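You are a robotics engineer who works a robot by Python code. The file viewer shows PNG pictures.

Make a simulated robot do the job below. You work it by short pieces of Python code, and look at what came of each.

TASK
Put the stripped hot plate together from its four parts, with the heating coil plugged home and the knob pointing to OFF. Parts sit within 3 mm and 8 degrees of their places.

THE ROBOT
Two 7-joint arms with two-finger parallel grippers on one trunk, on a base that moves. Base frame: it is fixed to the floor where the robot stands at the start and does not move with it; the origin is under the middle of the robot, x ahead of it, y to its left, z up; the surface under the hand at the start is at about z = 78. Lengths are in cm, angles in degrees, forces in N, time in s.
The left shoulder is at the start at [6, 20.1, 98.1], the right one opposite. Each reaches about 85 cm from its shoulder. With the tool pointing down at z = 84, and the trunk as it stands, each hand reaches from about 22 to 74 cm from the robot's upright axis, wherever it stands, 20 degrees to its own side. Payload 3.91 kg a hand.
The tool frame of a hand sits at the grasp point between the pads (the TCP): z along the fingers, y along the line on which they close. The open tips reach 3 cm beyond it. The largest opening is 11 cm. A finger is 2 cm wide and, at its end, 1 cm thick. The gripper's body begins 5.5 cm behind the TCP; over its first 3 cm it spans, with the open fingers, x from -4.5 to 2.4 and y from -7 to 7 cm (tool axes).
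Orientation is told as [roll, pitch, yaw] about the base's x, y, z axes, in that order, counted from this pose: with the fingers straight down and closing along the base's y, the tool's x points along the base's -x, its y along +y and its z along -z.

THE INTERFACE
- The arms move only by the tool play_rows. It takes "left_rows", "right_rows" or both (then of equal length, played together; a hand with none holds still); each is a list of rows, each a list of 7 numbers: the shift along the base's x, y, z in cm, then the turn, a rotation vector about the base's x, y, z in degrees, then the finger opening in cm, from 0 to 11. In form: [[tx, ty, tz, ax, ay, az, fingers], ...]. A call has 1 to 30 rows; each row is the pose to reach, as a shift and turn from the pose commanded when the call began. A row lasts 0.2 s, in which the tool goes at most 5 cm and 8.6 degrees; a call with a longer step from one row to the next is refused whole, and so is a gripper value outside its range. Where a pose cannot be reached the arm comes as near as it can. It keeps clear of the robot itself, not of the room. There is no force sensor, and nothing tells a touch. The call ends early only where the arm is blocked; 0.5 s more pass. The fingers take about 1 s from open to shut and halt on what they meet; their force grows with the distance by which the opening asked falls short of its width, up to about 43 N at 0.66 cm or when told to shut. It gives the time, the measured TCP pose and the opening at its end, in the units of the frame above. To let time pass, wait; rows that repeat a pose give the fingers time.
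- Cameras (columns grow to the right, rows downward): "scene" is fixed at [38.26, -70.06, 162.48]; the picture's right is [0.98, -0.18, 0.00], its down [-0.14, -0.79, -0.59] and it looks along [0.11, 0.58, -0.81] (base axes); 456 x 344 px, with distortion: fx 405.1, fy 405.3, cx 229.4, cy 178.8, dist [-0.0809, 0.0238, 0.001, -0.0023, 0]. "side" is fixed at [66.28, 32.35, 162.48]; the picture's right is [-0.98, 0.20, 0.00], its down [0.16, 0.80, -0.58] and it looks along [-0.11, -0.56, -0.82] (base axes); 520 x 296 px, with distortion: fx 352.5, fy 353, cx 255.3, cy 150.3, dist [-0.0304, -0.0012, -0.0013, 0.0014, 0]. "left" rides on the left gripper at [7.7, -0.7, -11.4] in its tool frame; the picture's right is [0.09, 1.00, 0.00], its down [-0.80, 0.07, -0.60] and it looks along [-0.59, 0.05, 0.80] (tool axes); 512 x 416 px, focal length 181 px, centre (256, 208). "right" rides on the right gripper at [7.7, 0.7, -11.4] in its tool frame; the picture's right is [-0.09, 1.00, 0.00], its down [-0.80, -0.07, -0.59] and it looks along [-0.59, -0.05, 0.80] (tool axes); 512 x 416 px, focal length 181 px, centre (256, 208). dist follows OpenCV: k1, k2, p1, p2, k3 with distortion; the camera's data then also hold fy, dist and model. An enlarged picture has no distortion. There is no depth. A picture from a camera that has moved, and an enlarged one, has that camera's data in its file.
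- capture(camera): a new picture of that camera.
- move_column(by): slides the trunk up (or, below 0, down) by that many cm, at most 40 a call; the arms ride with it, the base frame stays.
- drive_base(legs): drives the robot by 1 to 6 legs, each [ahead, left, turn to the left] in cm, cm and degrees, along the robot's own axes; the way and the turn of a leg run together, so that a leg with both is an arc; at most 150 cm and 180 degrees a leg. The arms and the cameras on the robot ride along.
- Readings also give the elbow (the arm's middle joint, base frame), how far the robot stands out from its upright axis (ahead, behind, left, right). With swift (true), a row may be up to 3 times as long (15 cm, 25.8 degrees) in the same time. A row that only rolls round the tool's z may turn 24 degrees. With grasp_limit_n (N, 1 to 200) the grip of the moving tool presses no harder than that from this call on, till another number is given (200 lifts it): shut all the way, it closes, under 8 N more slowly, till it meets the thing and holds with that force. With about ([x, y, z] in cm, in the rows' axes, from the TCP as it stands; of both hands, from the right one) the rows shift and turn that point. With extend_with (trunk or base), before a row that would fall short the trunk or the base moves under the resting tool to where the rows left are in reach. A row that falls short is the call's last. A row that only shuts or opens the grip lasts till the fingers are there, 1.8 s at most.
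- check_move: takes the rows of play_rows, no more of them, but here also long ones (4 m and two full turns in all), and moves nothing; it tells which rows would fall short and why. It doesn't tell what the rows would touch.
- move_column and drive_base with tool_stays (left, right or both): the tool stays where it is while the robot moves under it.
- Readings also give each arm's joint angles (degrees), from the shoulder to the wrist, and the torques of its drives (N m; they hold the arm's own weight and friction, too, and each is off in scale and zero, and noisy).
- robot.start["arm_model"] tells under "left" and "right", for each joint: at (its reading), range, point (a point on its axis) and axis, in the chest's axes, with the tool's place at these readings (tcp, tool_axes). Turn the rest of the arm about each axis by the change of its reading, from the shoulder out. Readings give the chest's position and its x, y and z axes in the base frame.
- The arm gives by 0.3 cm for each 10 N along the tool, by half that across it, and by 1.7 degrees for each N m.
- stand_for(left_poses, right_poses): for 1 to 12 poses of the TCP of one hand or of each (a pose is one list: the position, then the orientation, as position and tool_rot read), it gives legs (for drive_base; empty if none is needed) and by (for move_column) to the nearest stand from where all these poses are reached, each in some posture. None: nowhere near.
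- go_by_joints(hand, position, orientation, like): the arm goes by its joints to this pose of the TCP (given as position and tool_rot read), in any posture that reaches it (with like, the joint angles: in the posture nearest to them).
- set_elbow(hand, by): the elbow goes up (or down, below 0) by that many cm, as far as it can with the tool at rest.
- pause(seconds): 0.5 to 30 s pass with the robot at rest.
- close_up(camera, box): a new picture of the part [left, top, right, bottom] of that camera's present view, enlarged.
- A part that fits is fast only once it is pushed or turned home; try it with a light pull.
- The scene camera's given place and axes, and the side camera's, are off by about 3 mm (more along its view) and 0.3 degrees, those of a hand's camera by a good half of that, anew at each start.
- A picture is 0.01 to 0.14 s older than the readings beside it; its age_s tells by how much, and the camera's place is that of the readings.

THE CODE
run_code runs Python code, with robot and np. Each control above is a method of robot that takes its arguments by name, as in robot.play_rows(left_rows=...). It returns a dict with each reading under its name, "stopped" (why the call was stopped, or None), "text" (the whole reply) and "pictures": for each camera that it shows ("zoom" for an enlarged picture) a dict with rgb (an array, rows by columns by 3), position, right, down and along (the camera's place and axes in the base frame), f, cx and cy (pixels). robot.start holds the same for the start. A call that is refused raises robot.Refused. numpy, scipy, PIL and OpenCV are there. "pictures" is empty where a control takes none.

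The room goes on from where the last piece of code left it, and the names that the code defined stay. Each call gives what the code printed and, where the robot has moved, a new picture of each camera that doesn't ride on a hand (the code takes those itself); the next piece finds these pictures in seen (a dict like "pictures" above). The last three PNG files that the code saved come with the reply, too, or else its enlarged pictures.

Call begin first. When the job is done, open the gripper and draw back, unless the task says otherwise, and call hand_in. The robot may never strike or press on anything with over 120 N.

Request:
begin()

```text
The code runs in /workdir/runs/start0.
t: 0.0
left_position: [44.55, 1.95, 108.01]
left_tool_rot: [0.0, 0.2, 0.0]
left_finger_gap: 10.99
left_joint angles: [-37.9, 29.8, -3.6, 73.1, -14.6, 88.8, 36.4]
left_joint torques: [-2.88, -15.72, 2.96, -5.29, -0.02, -0.03, 0.12]
left_elbow: [19.34, 20.53, 129.42]
right_position: [35.59, -26.82, 109.12]
right_tool_rot: [0.0, 0.0, 0.0]
right_finger_gap: 10.99
right_joint angles: [-12.6, -2.2, -3.5, 95.5, -19.9, 90.0, 9.7]
right_joint torques: [-1.89, -4.92, 2.21, -6.08, -0.01, 0.01, 0.0]
right_elbow: [4.8, -32.08, 129.84]
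trunk travel left (down, up): [-42.5, 16.5]
robot x, y, heading: [0.17, 0.21, -0.2]
stands out: [49.8, 28.7, 29.8, 38.7]
chest position: [0.09, -0.03, 98.1]
chest axes: [[1.0, 0.0, -0.0014], [0.0, 1.0, 0.0006], [0.0014, -0.0006, 1.0]]
at 0 s; pictures: scene, side
```

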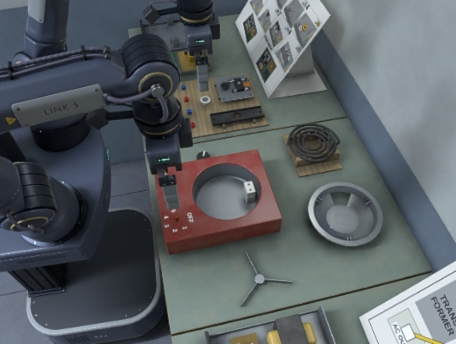

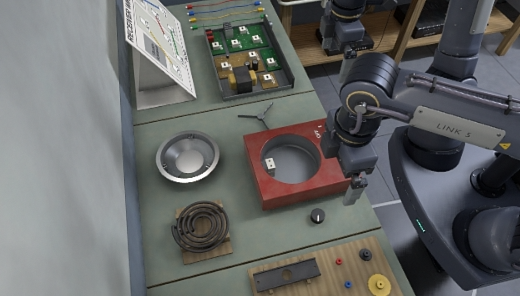

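```python
from PIL import Image
import cv2
print(robot.start.keys())
print(robot.start['arm_model'])
def save(p,name,scale=1):
    im=Image.fromarray(p['rgb'] if isinstance(p,dict) else p)
    if scale!=1: im=im.resize((int(im.width*scale),int(im.height*scale)),Image.LANCZOS)
    im.save(name)
a=robot.close_up(camera='scene',box=[140,110,400,320])
z=a['pictures']['zoom']; print({k:v for k,v in z.items() if k!='rgb'}, z['rgb'].shape)
save(z,'a.png')
b=robot.close_up(camera='side',box=[140,90,380,270])
save(b['pictures']['zoom'],'b.png')
l=robot.capture(camera='left'); r=robot.capture(camera='right')
save(np.hstack([l['pictures']['left']['rgb'],r['pictures']['right']['rgb']]),'c.png',1.5)
print({k:v for k,v in l['pictures']['left'].items() if k!='rgb'})
```

```text
dict_keys(['stopped', 'text', 't', 'left_position', 'left_tool_rot', 'left_finger_gap', 'left_joint angles', 'left_joint torques', 'left_elbow', 'right_position', 'right_tool_rot', 'right_finger_gap', 'right_joint angles', 'right_joint torques', 'right_elbow', 'trunk travel left (down, up)', 'robot x, y, heading', 'stands out', 'chest position', 'chest axes', 'pictures', 'arm_model'])
{'left': {'at': [-37.88, 29.77, -3.6, 73.13, -14.63, 88.82, 36.38], 'range': [[-129.0, 129.0], [-84.0, 118.0], [-147.0, 147.0], [2.0, 152.0], [-164.0, 164.0], [-115.0, 115.0], [-172.0, 172.0]], 'point': [[5.88, 14.67, -15.1], [5.86, 20.2, 0.02], [9.82, 20.32, 9.35], [19.06, 20.6, 31.13], [27.1, 14.68, 30.94], [44.18, 2.1, 30.55], [44.19, 2.1, 23.55]], 'axis': [[-0.0013, 0.3435, 0.9392], [0.6144, 0.7413, -0.2703], [-0.3906, -0.0119, -0.9205], [0.5702, 0.7819, -0.252], [-0.805, 0.593, 0.0187], [0.5931, 0.8051, 0.0006], [-0.0019, 0.0007, 1.0]], 'slides': [False, False, False, False, False, False, False], 'tcp': [44.22, 2.09, 10.05],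 'tool_axes': [[-1.0, 0.0, -0.0019], [0.0, 1.0, -0.0007], [0.0019, -0.0007, -1.0]]}, 'right': {'at': [-12.62, -2.2, -3.48, 95.54, -19.92, 89.95, 9.74], 'range': [[-129.0, 129.0], [-84.0, 118.0], [-147.0, 147.0], [2.0, 152.0], [-164.0, 164.0], [-115.0, 115.0], [-172.0, 172.0]], 'point': [[5.88, -14.57, -15.08], [5.86, -20.08, 0.04], [5.47, -23.63, 9.53], [4.55, -31.91, 31.68], [14.39, -30.22, 31.69], [35.3, -26.63, 31.71], [35.32, -26.63, 24.71]], 'axis': [[0.0013, 0.3423, -0.9396], [-0.2189, 0.9169, 0.3337], [-0.0387, -0.3499, 0.936], [-0.1594, 0.9268, 0.3399], [0.9856, 0.1691, 0.0009], [-0.1691, 0.9856, -0.0008], [0.0018, -0.0005, -1.0]], 'slides': [False, False, False, False, False, False, False], 'tcp': [35.34, -26.64, 11.21], 'tool_axes': [[-1.0, 0.0, -0.0018], [0.0, 1.0, -0.0005], [0.0018, -0.0005, -1.0]]}}
{'position': array([ 38.26, -70.06, 162.48]), 'right': array([ 0.9841, -0.1774,  0.    ]), 'down': array([-0.1429, -0.7924, -0.593 ]), 'along': array([ 0.1052,  0.5836, -0.8052]), 'f': 654.5, 'cx': 159.3, 'cy': 113.3, 'age_s': 0.048} (347, 456, 3)
{'position': array([ 36.76,   1.23, 119.3 ]), 'right': array([-0.0885,  0.9961,  0.0016]), 'down': array([0.8007, 0.0702, 0.5949]), 'along': array([ 0.5924,  0.0539, -0.8038]), 'f': 180.6, 'cx': 256.0, 'cy': 208.0, 'age_s': 0.034}
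at 0 s; pictures: a.png, b.png, c.png
```

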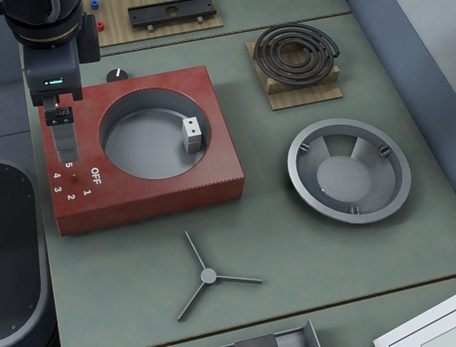

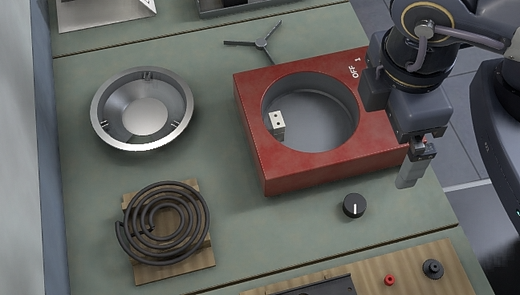

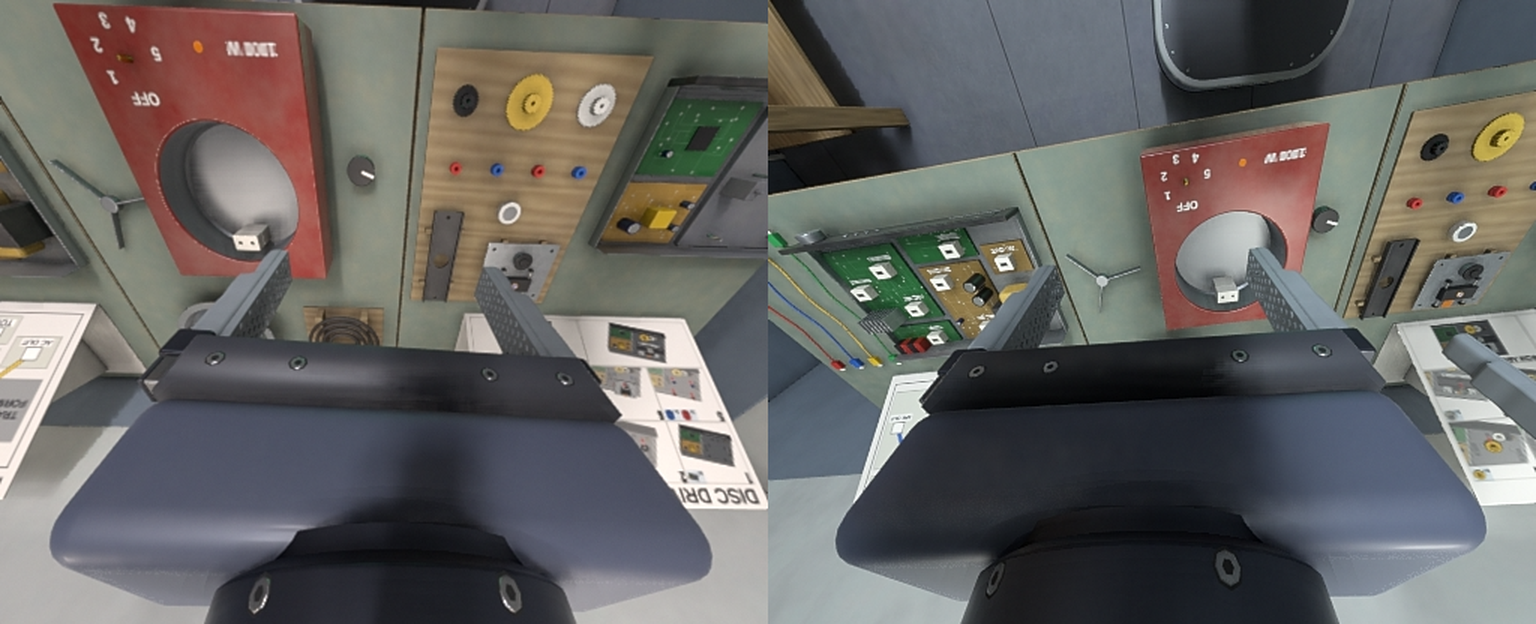

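```python
def zoom(cam,box):
    return robot.close_up(camera=cam,box=[int(v) for v in box])['pictures']['zoom']
def mosaic(ps,name,cols=2,scale=1.5):
    ims=[p['rgb'] if isinstance(p,dict) else p for p in ps]
    H=max(i.shape[0] for i in ims); W=max(i.shape[1] for i in ims)
    rows=(len(ims)+cols-1)//cols
    M=np.zeros((H*rows,W*cols,3),np.uint8)
    for k,i in enumerate(ims):
        M[(k//cols)*H:(k//cols)*H+i.shape[0],(k%cols)*W:(k%cols)*W+i.shape[1]]=i
    save(M,name,scale)
Z={}
Z['s_bowl']=zoom('scene',[298,175,394,247])
Z['s_coil']=zoom('scene',[272,116,352,176])
Z['s_body']=zoom('scene',[185,155,281,227])
Z['s_spider']=zoom('scene',[220,244,308,310])
mosaic([Z[k] for k in ['s_bowl','s_coil','s_body','s_spider']],'a.png',scale=1.7)
Z['d_bowl']=zoom('side',[135,126,240,186])
Z['d_coil']=zoom('side',[145,196,265,264])
Z['d_body']=zoom('side',[240,128,345,188])
Z['d_knob']=zoom('side',[275,192,361,241])
mosaic([Z[k] for k in ['d_bowl','d_coil','d_body','d_knob']],'b.png',scale=1.7)
```

```text
at 0 s; pictures: a.png, b.png
```

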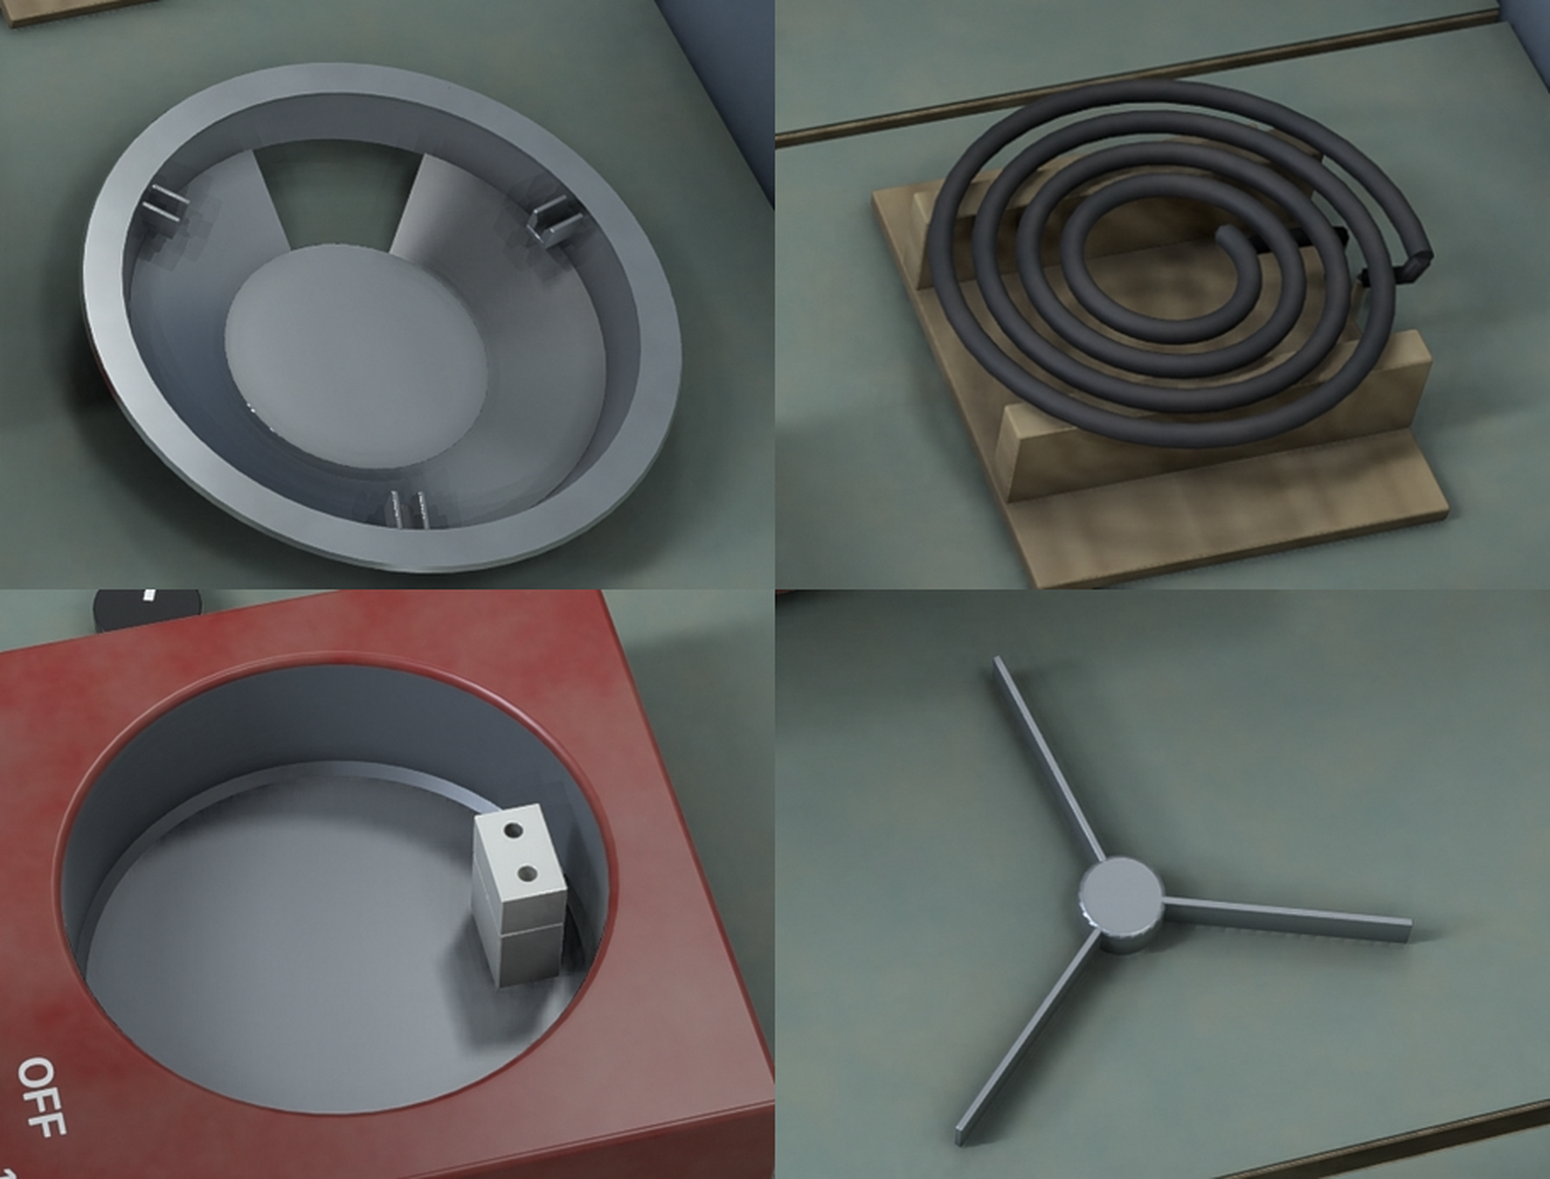

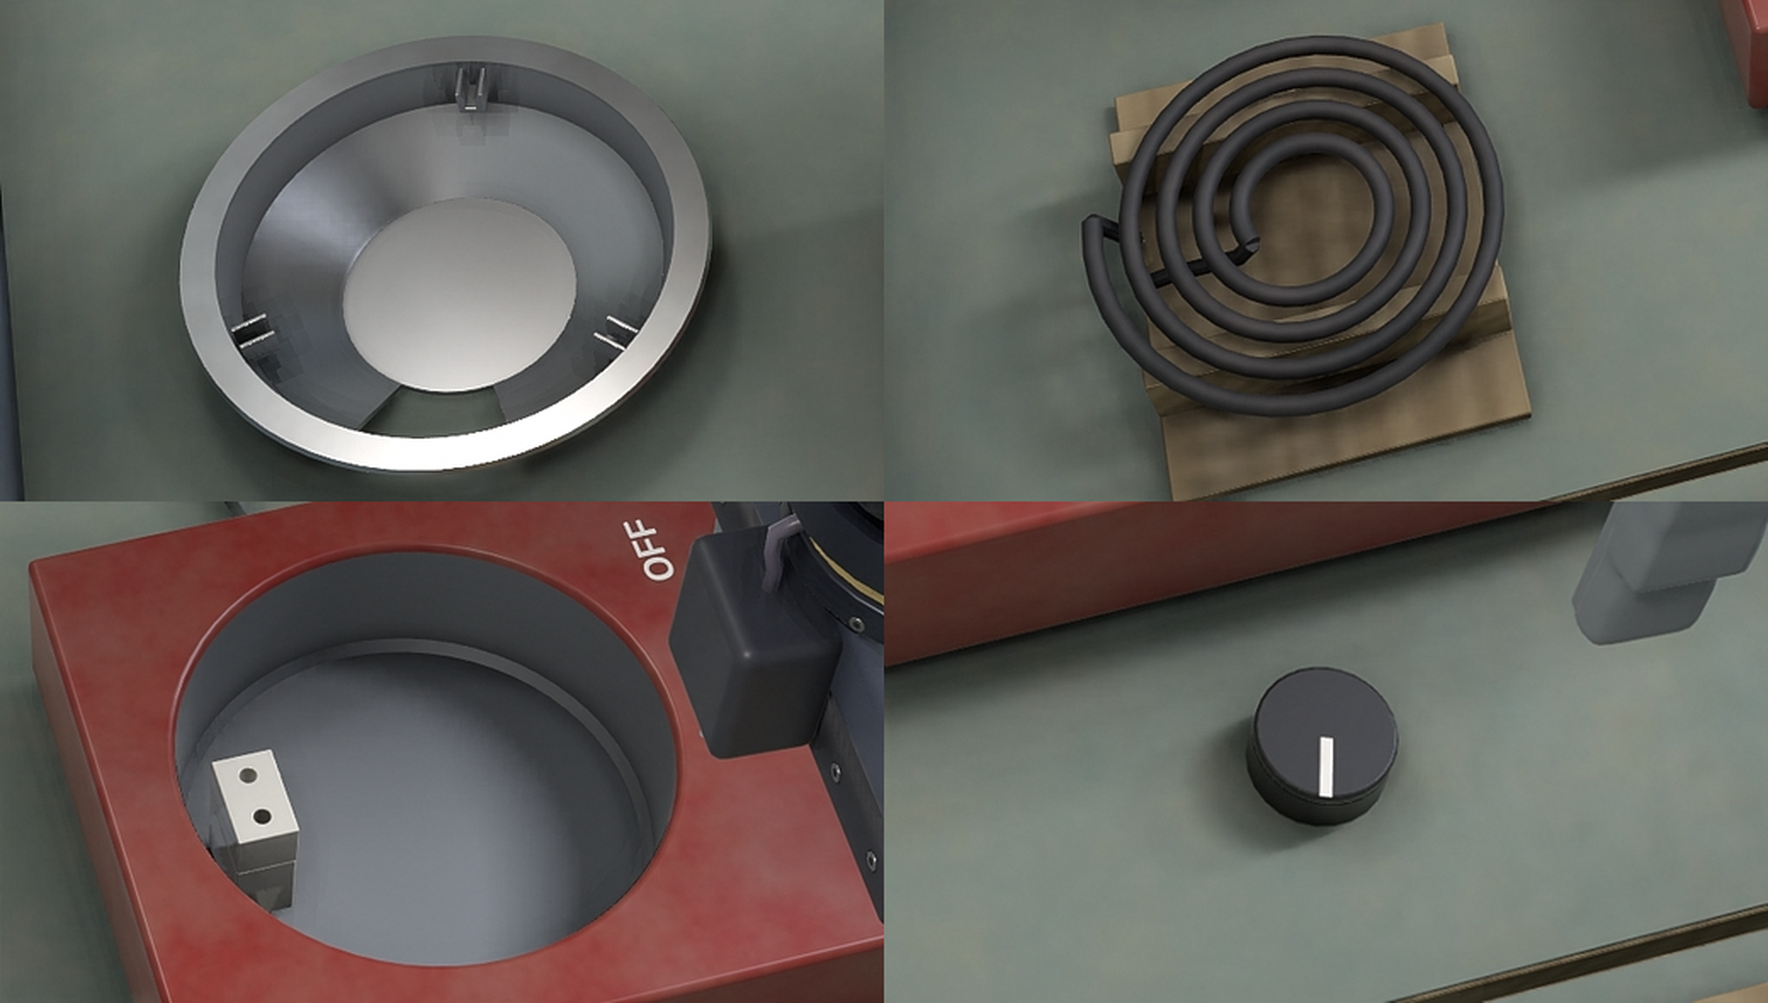

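```python
def ray(p,u,v):
    if 'dist' in p and p.get('dist') is not None and np.any(np.array(p['dist'])!=0):
        K=np.array([[p['f'],0,p['cx']],[0,p.get('fy',p['f']),p['cy']],[0,0,1]])
        x,y=cv2.undistortPoints(np.array([[[u,v]]],float),K,np.array(p['dist'],float))[0,0]
    else:
        x=(u-p['cx'])/p['f']; y=(v-p['cy'])/p.get('fy',p['f'])
    d=np.array(p['along'])+x*np.array(p['right'])+y*np.array(p['down'])
    return np.array(p['position'],float), d/np.linalg.norm(d)
def onz(p,u,v,z):
    o,d=ray(p,u,v); return o+d*(z-o[2])/d[2]
def tri(obs):
    A=np.zeros((3,3));b=np.zeros(3);R=[]
    for p,u,v in obs:
        o,d=ray(p,u,v);M=np.eye(3)-np.outer(d,d);A+=M;b+=M@o;R.append((o,M))
    X=np.linalg.solve(A,b)
    return X,[round(float(np.linalg.norm(M@(X-o))),3) for o,M in R]
def proj(p,X):
    X=np.asarray(X,float); d=X-np.array(p['position'])
    z=d@np.array(p['along']); 
    return np.stack([p['cx']+p['f']*(d@np.array(p['right']))/z, p['cy']+p.get('fy',p['f'])*(d@np.array(p['down']))/z],-1)
np.set_printoptions(precision=2,suppress=True)
for k,v in Z.items(): print(k,v['rgb'].shape,v['f'],v['cx'],v['cy'])
Hs=max(Z[k]['rgb'].shape[0] for k in Z if k[0]=='s'); Hd=max(Z[k]['rgb'].shape[0] for k in Z if k[0]=='d')
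def S(k,u,v):
    i=['s_bowl','s_coil','s_body','s_spider'].index(k)
    return (Z[k],(u+.5)/1.7-.5-456*(i%2),(v+.5)/1.7-.5-Hs*(i//2))
def D(k,u,v):
    i=['d_bowl','d_coil','d_body','d_knob'].index(k)
    return (Z[k],(u+.5)/1.7-.5-520*(i%2),(v+.5)/1.7-.5-Hd*(i//2))
print('hole+y',tri([S('s_body',513,830),D('d_body',262,817)]))
print('hole-y',tri([S('s_body',527,874),D('d_body',248,775)]))
print('blk',tri([S('s_body',475,815),D('d_body',299,830)]),tri([S('s_body',539,804),D('d_body',238,842)]),tri([S('s_body',567,890),D('d_body',212,762)]),tri([S('s_body',501,902),D('d_body',272,750)]))
print('window corners',tri([S('s_bowl',291,250),D('d_bowl',496,386)]),tri([S('s_bowl',390,254),D('d_bowl',402,384)]))
print('coil end inner',tri([S('s_coil',1226,236),D('d_coil',1252,242)]))
print('coil end outer',tri([S('s_coil',1423,258),D('d_coil',1093,222)]))
print('wood corner',tri([S('s_coil',1447,511),D('d_coil',1117,98)]),tri([S('s_coil',872,192),D('d_coil',1531,414)]))
print('rail',tri([S('s_coil',1432,358),D('d_coil',1110,134)]),tri([S('s_coil',1017,437),D('d_coil',1452,55)]))
```

```text
s_bowl (347, 456, 3) 1871.2 -318.2 22.5
s_coil (347, 456, 3) 2269.5 -239.1 359.2
s_body (347, 456, 3) 1920.3 210.4 115.3
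s_spider (347, 456, 3) 2074.2 48.1 -333.3
d_bowl (295, 520, 3) 1728.8 594.2 119.2
d_coil (295, 520, 3) 1510.6 477.6 -195.7
d_body (295, 520, 3) 1736.1 76.4 109.4
d_knob (295, 520, 3) 2106.2 -116.1 -248.9
hole+y (array([ 52.53, -15.83,  84.42]), [0.139, 0.139])
hole-y (array([ 52.61, -17.45,  84.43]), [0.134, 0.134])
blk (array([ 51.52, -15.11,  84.45]), [0.151, 0.151]) (array([ 53.47, -15.06,  84.45]), [0.14, 0.14]) (array([ 53.63, -18.18,  84.39]), [0.147, 0.147]) (array([ 51.65, -18.25,  84.39]), [0.148, 0.148])
window corners (array([ 73.21, -21.77,  78.35]), [0.201, 0.201]) (array([ 76.25, -22.46,  78.34]), [0.159, 0.159])
coil end inner (array([74.33, -3.26, 82.12]), [0.218, 0.218])
coil end outer (array([79.45, -5.02, 82.11]), [0.225, 0.225])
wood corner (array([ 78.82, -11.18,  78.64]), [0.178, 0.178]) (array([66.2 ,  3.08, 78.72]), [0.215, 0.215])
rail (array([78.69, -8.26, 81.76]), [0.183, 0.183]) (array([66.81, -8.9 , 81.75]), [0.161, 0.161])
at 0 s; pictures: none, as the robot has not moved
```

```python
from scipy.optimize import least_squares
def fitcircle(obs,x0):
    # obs: list of (p,u,v) on one horizontal circle
    def res(x):
        return [np.hypot(*(onz(p,u,v,x[2])[:2]-x[:2]))-x[3] for p,u,v in obs]
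    r=least_squares(res,x0); return r.x, np.abs(r.fun).max()
print('well',fitcircle([S('s_body',*q) for q in [(62,885),(335,663),(610,885),(335,1113),(140,730),(540,737)]]+[D('d_body',*q) for q in [(175,745),(415,551),(678,765),(440,966)]],[48,-17,85,7]))
print('bowl outer',fitcircle([S('s_bowl',*q) for q in [(83,275),(330,62),(681,360),(430,568)]]+[D('d_bowl',*q) for q in [(180,280),(470,36),(711,228),(420,470)]],[73,-26,82,8]))
print('bowl inner',fitcircle([S('s_bowl',*q) for q in [(122,280),(335,92),(641,350),(425,529)]]+[D('d_bowl',*q) for q in [(216,275),(468,61),(674,230),(425,437)]],[73,-26,82,8]))
print('bowl bottom',fitcircle([S('s_bowl',*q) for q in [(225,340),(335,244),(488,372),(375,468)]]+[D('d_bowl',*q) for q in [(343,303),(468,197),(577,285),(455,391)]],[73,-26,82,4]))
sc=robot.start['pictures']['scene']; print({k:v for k,v in sc.items() if k!='rgb'})
print('table edge',[onz(sc,u,v,78) for u,v in [(170,335),(156,230)]])
print('base front',[onz(sc,u,v,zz) for u,v in [(160,290)] for zz in (20,30)])
print(robot.stand_for(right_poses=[[74,-26,84,0,0,0],[73,-3,84,0,0,0],[36,-23,88,0,0,0],[48,-36,81,0,0,0]])['text'])
print(robot.stand_for(left_poses=[[73,-3,84,0,0,0],[48,-17,88,0,0,0]])['text'])
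save(sc,'a.png',3)
save(robot.start['pictures']['side'],'b.png',3)
```

```text
well (array([ 47.05, -16.96,  85.02,   7.91]), np.float64(0.23334021640973202))
bowl outer (array([ 73.97, -25.73,  81.43,   8.79]), np.float64(0.17198953419393526))
bowl inner (array([ 73.97, -25.74,  81.49,   7.6 ]), np.float64(0.14952534921990424))
bowl bottom (array([ 73.98, -25.73,  78.39,   3.98]), np.float64(0.15182862936150388))
{'position': array([ 38.26, -70.06, 162.48]), 'right': array([ 0.98, -0.18,  0.  ]), 'down': array([-0.14, -0.79, -0.59]), 'along': array([ 0.11,  0.58, -0.81]), 'f': 405.1, 'cx': 229.4, 'cy': 178.8, 'fy': 405.3, 'dist': array([-0.08,  0.02,  0.  , -0.  ,  0.  ]), 'model': 'radial', 'age_s': 0.048}
table edge [array([ 30.42, -45.53,  78.  ]), array([ 29.47, -20.59,  78.  ])]
base front [array([ 23.  , -11.93,  20.  ]), array([ 24.07, -16.01,  30.  ])]
legs: [[22.5, 0.0, 0.0], [0.0, 0.0, 15.0]]
by: -20.0
legs: [[22.5, -15.0, 0.0]]
by: -20.0
at 0 s; pictures: scene, side, a.png, b.png
```

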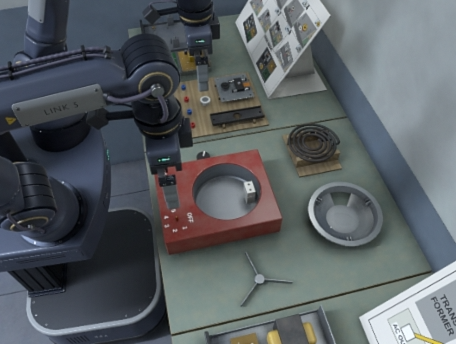

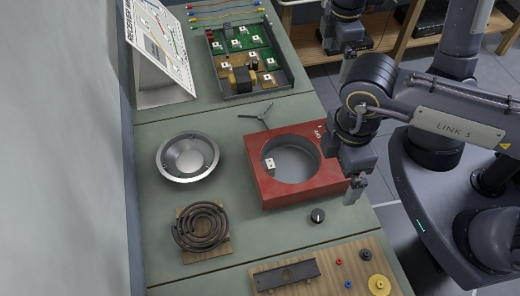

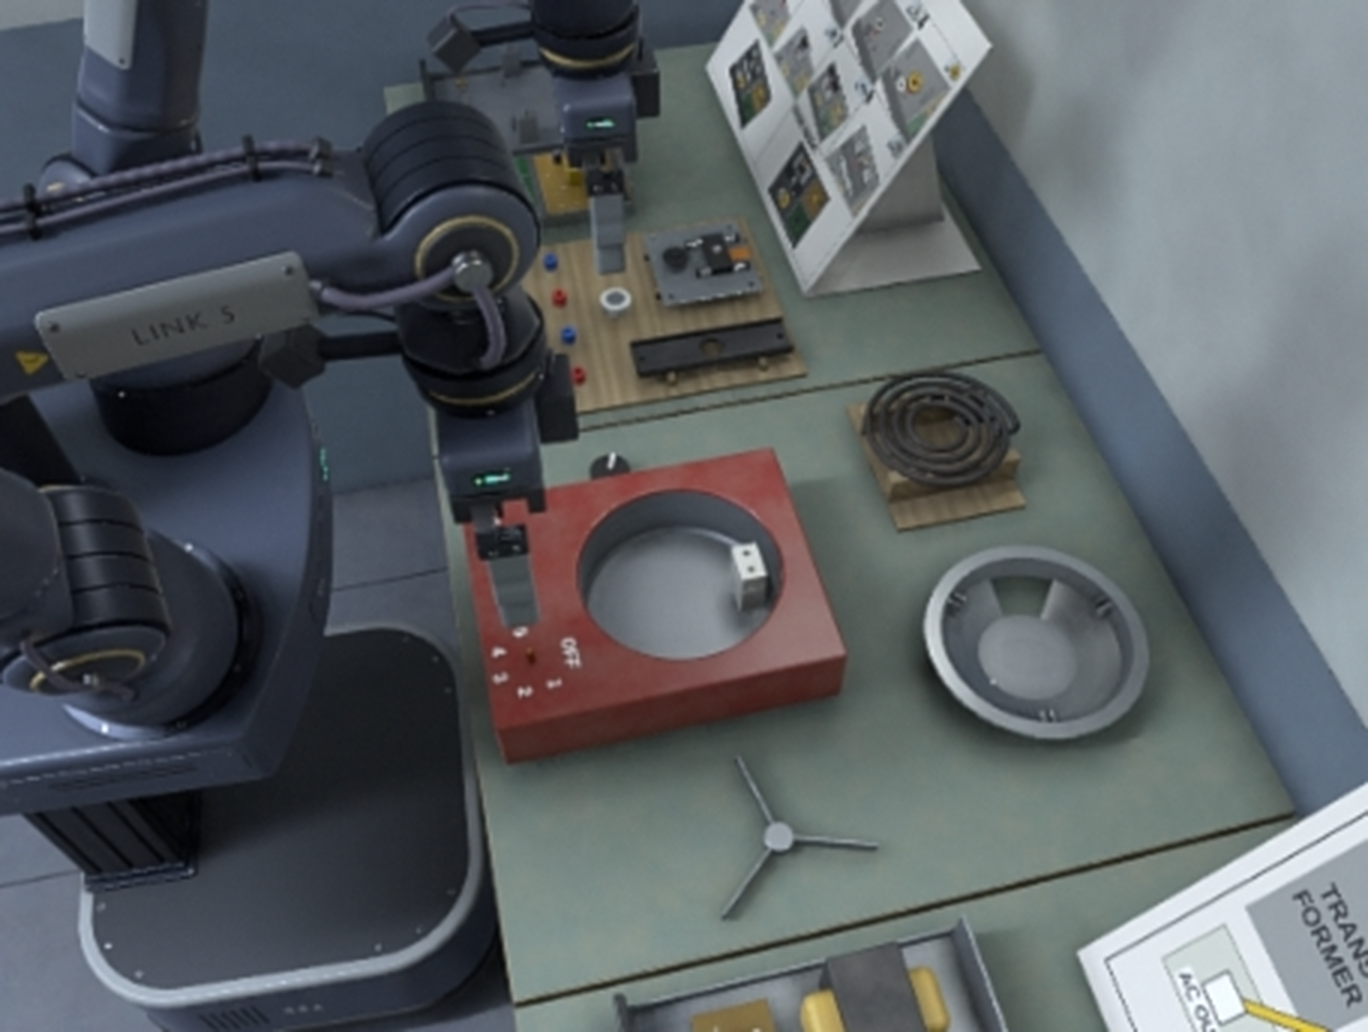

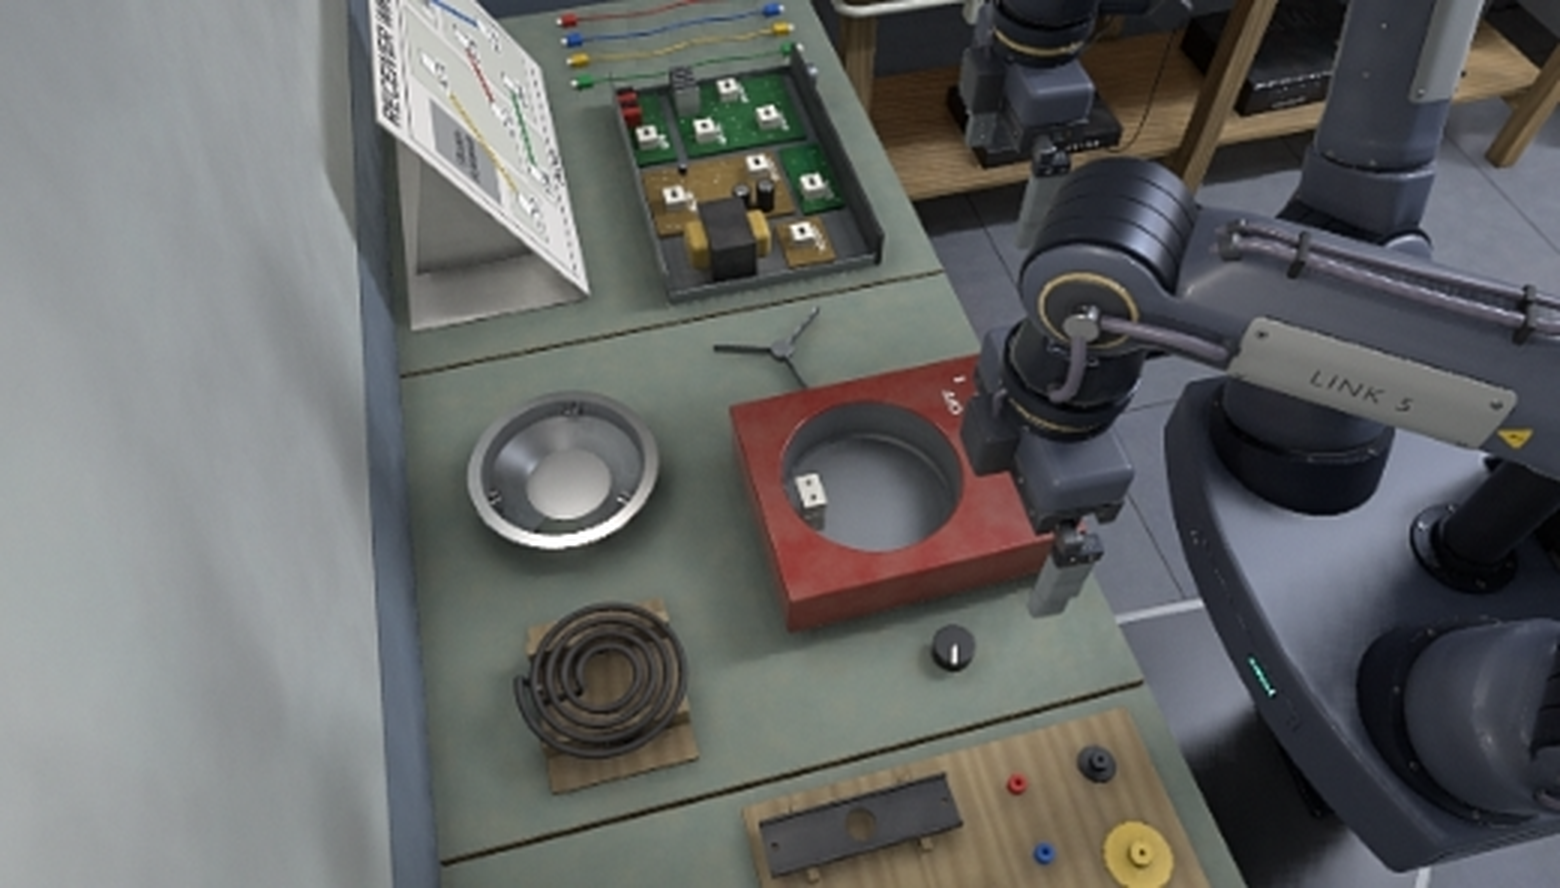

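```python
sd=robot.start['pictures']['side']
print('led',tri([(sc,325/3,465/3),(sd,1262/3,675/3)]))
rp=r['pictures']['right']
print({k:v for k,v in rp.items() if k!='rgb'})
zz=zoom('right',[200,0,456,208]); 
z2=zoom('scene',[60,190,230,320])
z3=zoom('side',[340,150,520,296])
mosaic([zz,z2,z3],'a.png',scale=1.6)
```

```text
led (array([17.9 ,  5.35, 77.8 ]), [0.352, 0.352])
{'position': array([ 27.98, -26.26, 120.48]), 'right': array([0.09, 1.  , 0.  ]), 'down': array([ 0.8 , -0.07,  0.59]), 'along': array([ 0.59, -0.05, -0.8 ]), 'f': 180.6, 'cx': 256.0, 'cy': 208.0, 'age_s': 0.051}
at 0 s; pictures: a.png
```

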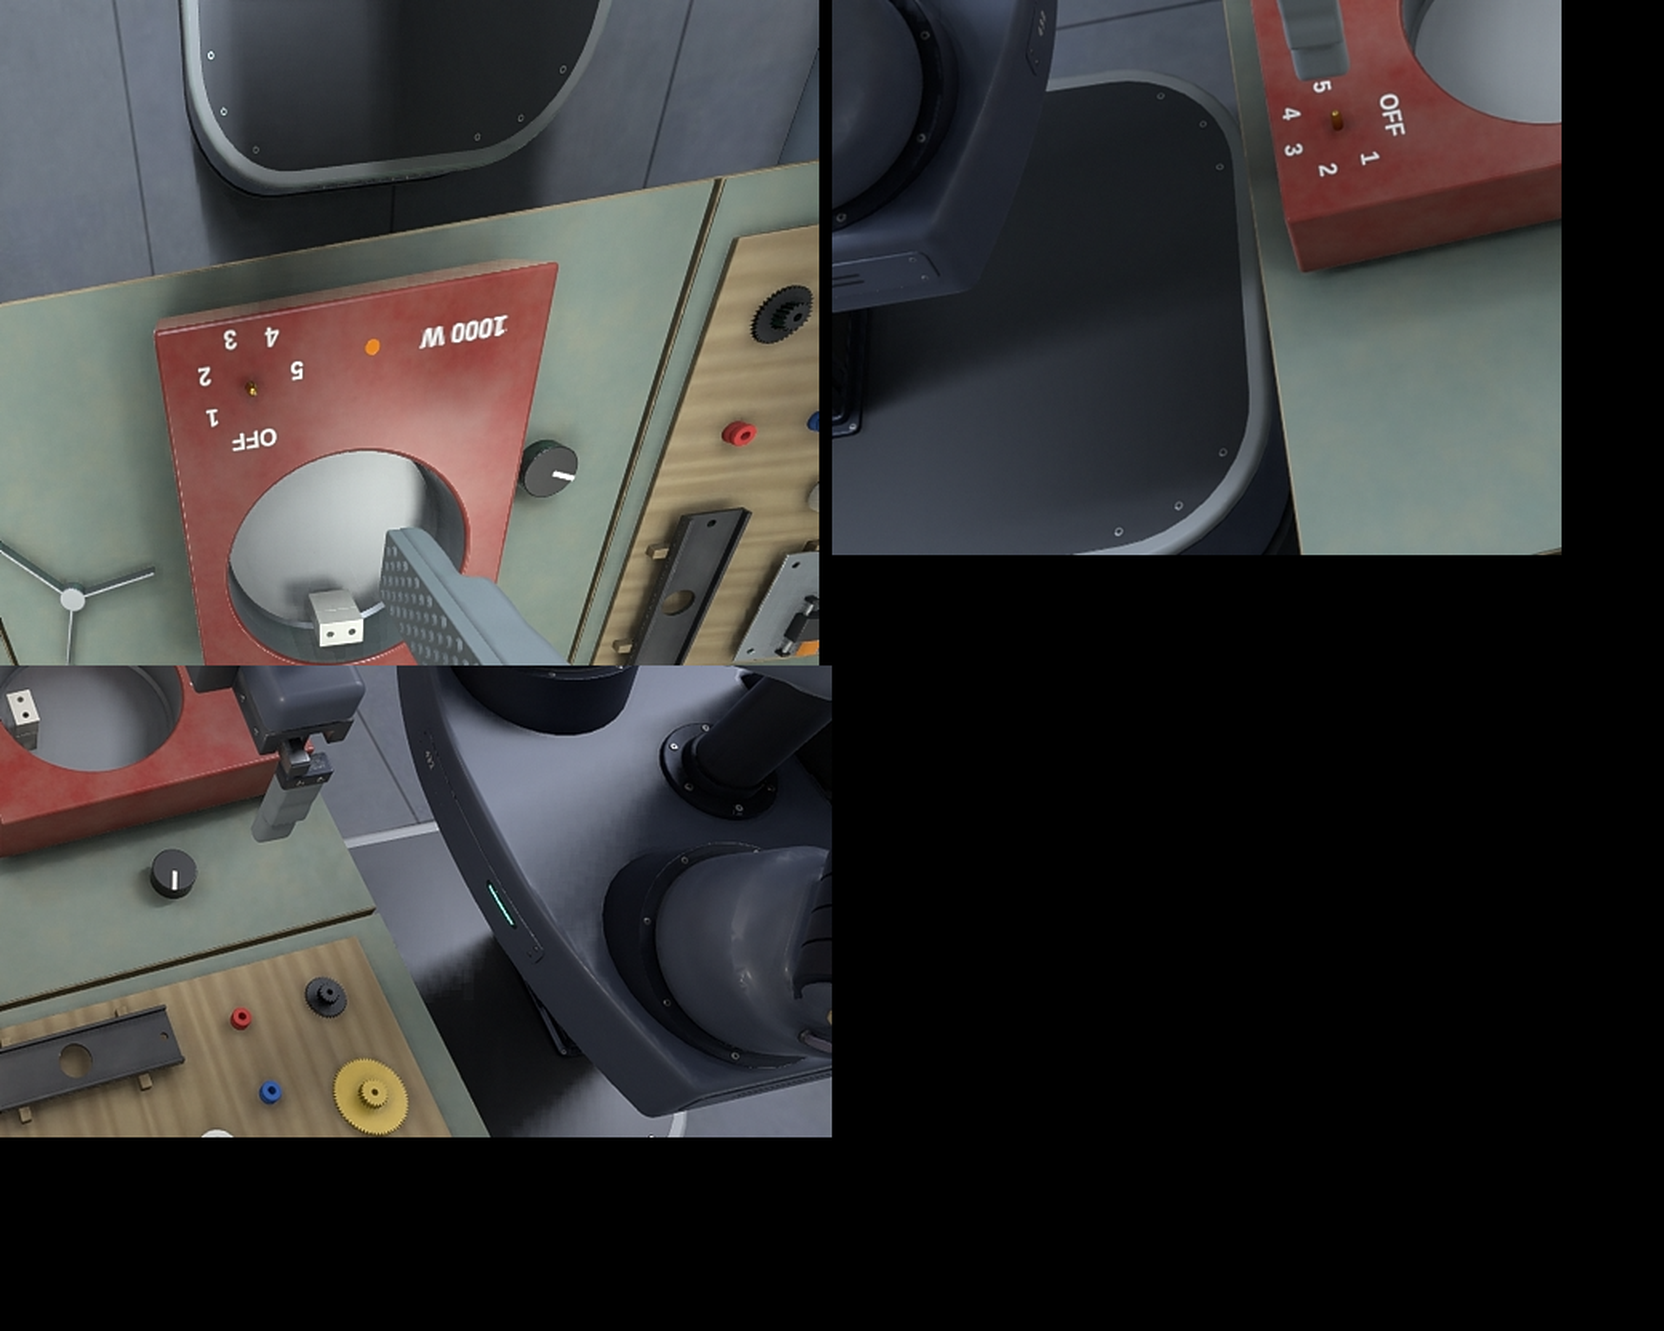

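```python
from scipy.spatial.transform import Rotation as Rot
R0=np.diag([-1.,1,-1])
def Rm(rpy): return Rot.from_euler('xyz',rpy,degrees=True).as_matrix()@R0
def rpy_of(R): return Rot.from_matrix(R@R0).as_euler('xyz',degrees=True)
st=dict(robot.start)
grip={'left':11.,'right':11.}
def upd(res):
    for k,v in res.items():
        if k!='pictures': st[k]=v
    if res.get('stopped'): print('STOPPED:',res['stopped'])
    return res
def pose(h): return np.array(st[h+'_position'],float),Rm(st[h+'_tool_rot'])
def show(h='right'):
    print(h,np.array(st[h+'_position']),np.array(st[h+'_tool_rot']),'gap',st[h+'_finger_gap'],'q',st[h+'_joint angles'],'tq',st[h+'_joint torques'])
def mkrows(dp,rv,g,step=3.0,astep=7.0,n=None):
    dp=np.array(dp,float); rv=np.array(rv,float)
    if n is None: n=max(1,int(np.ceil(max(np.linalg.norm(dp)/step,np.linalg.norm(rv)/astep)-1e-9)))
    return [[*map(float,dp*(i+1)/n),*map(float,rv*(i+1)/n),float(g)] for i in range(n)]
def rel(h,dp=(0,0,0),rv=(0,0,0),g=None,step=3.0,astep=7.0,**kw):
    if g is not None: grip[h]=g
    dp=np.array(dp,float); rv=np.array(rv,float)
    n=max(1,int(np.ceil(max(np.linalg.norm(dp)/step,np.linalg.norm(rv)/astep)-1e-9)))
    k=int(np.ceil(n/30))
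    for i in range(k):
        res=upd(robot.play_rows(**{h+'_rows':mkrows(dp/k,rv/k,grip[h],step,astep)},**kw))
        if res.get('stopped'): break
    return res
def delta(h,p,rpy):
    p0,Rc=pose(h)
    dp=np.zeros(3) if p is None else np.array(p,float)-p0
    if rpy is None: rv=np.zeros(3)
    else:
        Rt=np.array(rpy) if np.ndim(rpy)==2 else Rm(rpy)
        rv=Rot.from_matrix(Rt@Rc.T).as_rotvec(degrees=True)
    return dp,rv
def goto(h,p=None,rpy=None,g=None,step=3.0,astep=7.0,fine=0,**kw):
    res=rel(h,*delta(h,p,rpy),g=g,step=step,astep=astep,**kw)
    for i in range(fine):
        if res.get('stopped'): break
        dp,rv=delta(h,p,rpy)
        if np.linalg.norm(dp)<0.03 and np.linalg.norm(rv)<0.15: break
        res=rel(h,dp,rv,step=step,astep=astep)
    return res
def check(h,p,rpy):
    dp,rv=delta(h,p,rpy)
    print(robot.check_move(**{h+'_rows':mkrows(dp,rv,grip[h],n=10)})['text'])
res=goto('left',[36,24,112],[0,0,0]); show('left')
res=upd(robot.drive_base(legs=[[7.5,0,0]])); print(res['text'])
```

```text
left [ 35.87  24.2  112.04] [0.  0.2 0. ] gap 10.99 q [-25.6, -0.6, -10.3, 90.7, -19.5, 95.2, 14.5] tq [-1.24, -4.93, 3.87, -5.15, -0.01, 0.14, 0.07]
t: 4.1
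left_position: [43.26, 24.03, 112.0]
left_tool_rot: [-0.1, -0.2, 0.1]
left_finger_gap: 10.99
left_joint angles: [-25.7, -0.7, -10.2, 90.8, -19.6, 95.0, 14.6]
left_joint torques: [-1.06, -4.37, 3.55, -5.41, 0.02, 0.1, 0.07]
left_elbow: [13.12, 31.82, 129.7]
right_position: [43.2, -26.7, 109.08]
right_tool_rot: [0.0, 0.1, 0.0]
right_finger_gap: 10.99
right_joint angles: [-12.6, -2.0, -3.5, 95.5, -19.9, 89.9, 9.7]
right_joint torques: [-1.49, -5.12, 2.29, -6.37, 0.0, 0.1, -0.06]
right_elbow: [12.12, -32.07, 129.82]
trunk travel left (down, up): [-42.5, 16.5]
robot x, y, heading: [7.51, 0.13, 0.2]
stands out: [40.4, 28.7, 38.9, 38.6]
chest position: [7.54, -0.03, 98.08]
chest axes: [[1.0, 0.0, -0.0014], [0.0, 1.0, 0.0001], [0.0014, -0.0001, 1.0]]
at 4 s; pictures: scene, side
```

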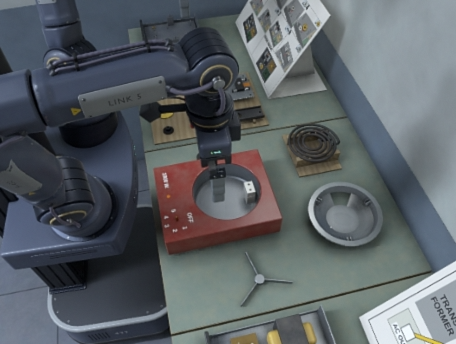

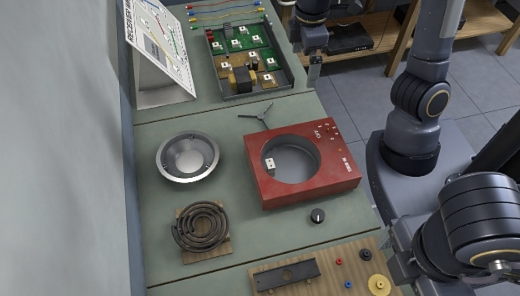

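```python
# track the commanded pose, as readings carry ~1 mm noise
cmd={'left':[np.array([43.35,24.1,112.0]),Rm([0,0,0])],'right':[np.array([43.1,-26.7,109.1]),Rm([0,0,0])]}
log={'left':[],'right':[]}
def rel(h,dp=(0,0,0),rv=(0,0,0),g=None,step=3.0,astep=7.0,**kw):
    if g is not None: grip[h]=g
    dp=np.array(dp,float); rv=np.array(rv,float)
    n=max(1,int(np.ceil(max(np.linalg.norm(dp)/step,np.linalg.norm(rv)/astep)-1e-9)))
    k=int(np.ceil(n/30))
    for i in range(k):
        res=upd(robot.play_rows(**{h+'_rows':mkrows(dp/k,rv/k,grip[h],step,astep)},**kw))
        cmd[h][0]=cmd[h][0]+dp/k; cmd[h][1]=Rot.from_rotvec(rv/k,degrees=True).as_matrix()@cmd[h][1]
        p,R=pose(h); e=p-cmd[h][0]; er=Rot.from_matrix(R@cmd[h][1].T).as_rotvec(degrees=True)
        log[h].append(np.r_[e,er])
        if res.get('stopped') or 'short' in res['text']:
            print(res['text']); break
    return res
def delta(h,p,rpy):
    p0,Rc=cmd[h]
    dp=np.zeros(3) if p is None else np.array(p,float)-p0
    if rpy is None: rv=np.zeros(3)
    else:
        Rt=np.array(rpy) if np.ndim(rpy)==2 else Rm(rpy)
        rv=Rot.from_matrix(Rt@Rc.T).as_rotvec(degrees=True)
    return dp,rv
def goto(h,p=None,rpy=None,g=None,step=3.0,astep=7.0,**kw):
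    return rel(h,*delta(h,p,rpy),g=g,step=step,astep=astep,**kw)
def show(h='right'):
    print(h,'cmd',cmd[h][0],rpy_of(cmd[h][1]),'err',log[h][-1] if log[h] else None,'gap',st[h+'_finger_gap'],'\n  q',st[h+'_joint angles'],'tq',st[h+'_joint torques'],'chest z',st['chest position'][2])
def cap(h):
    p=robot.capture(camera=h)['pictures'][h]; tag(p,h); return p
def tag(p,h):
    if h in cmd:
        p['cmd']=(cmd[h][0].copy(),cmd[h][1].copy()); p['meas']=pose(h)
    p['cam']=h
    return p
def zoom(cam,box):
    return tag(robot.close_up(camera=cam,box=[int(round(v)) for v in box])['pictures']['zoom'],cam)
SZ={'scene':(456,344),'side':(520,296),'left':(512,416),'right':(512,416)}
def projd(p,X):
    X=np.asarray(X,float); d=X-np.array(p['position']); z=d@np.array(p['along'])
    x=(d@np.array(p['right']))/z; y=(d@np.array(p['down']))/z
    if p.get('dist') is not None:
        k1,k2,p1,p2,k3=p['dist']; r2=x*x+y*y; s=1+k1*r2+k2*r2*r2
        x,y=x*s+2*p1*x*y+p2*(r2+2*x*x), y*s+p1*(r2+2*y*y)+2*p2*x*y
    return np.array([p['cx']+p['f']*x,p['cy']+p.get('fy',p['f'])*y])
def zat(cam,X,mag=6,base=None):
    if base is None: base={'scene':sc,'side':sd}.get(cam) or cap(cam)
    u,v=projd(base,X); W,H=SZ[cam]; w,hh=W/mag/2,H/mag/2
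    u=min(max(u,w),W-w); v=min(max(v,hh),H-hh)
    return zoom(cam,[u-w,v-hh,u+w,v+hh])
goto('right',[42,-24,92.5],[0,0,0]); show()
c=cap('right')
print(onz(z2,(1337-832)/1.6,115/1.6,86.5))
SH=np.array([33.8,-23.3,86.3])
a1=zat('right',SH,6,c); a2=zat('right',SH,2.5,c); a3=zat('scene',SH); a4=zat('side',SH)
mosaic([a1,a2,a3,a4],'a.png',scale=1.7); save(c,'b.png',2)
```

```text
right cmd [ 42.  -24.   92.5] [0. 0. 0.] err [-0.16  0.05  0.06  0.    0.    0.  ] gap 10.99 
  q [-9.0, 5.5, -6.4, 120.5, -23.2, 57.3, 15.8] tq [-2.54, -6.75, 2.13, -5.47, 0.01, 0.1, -0.01] chest z 98.08
[ 35.12 -23.28  86.5 ]
at 6 s; pictures: scene, side, a.png, b.png
```

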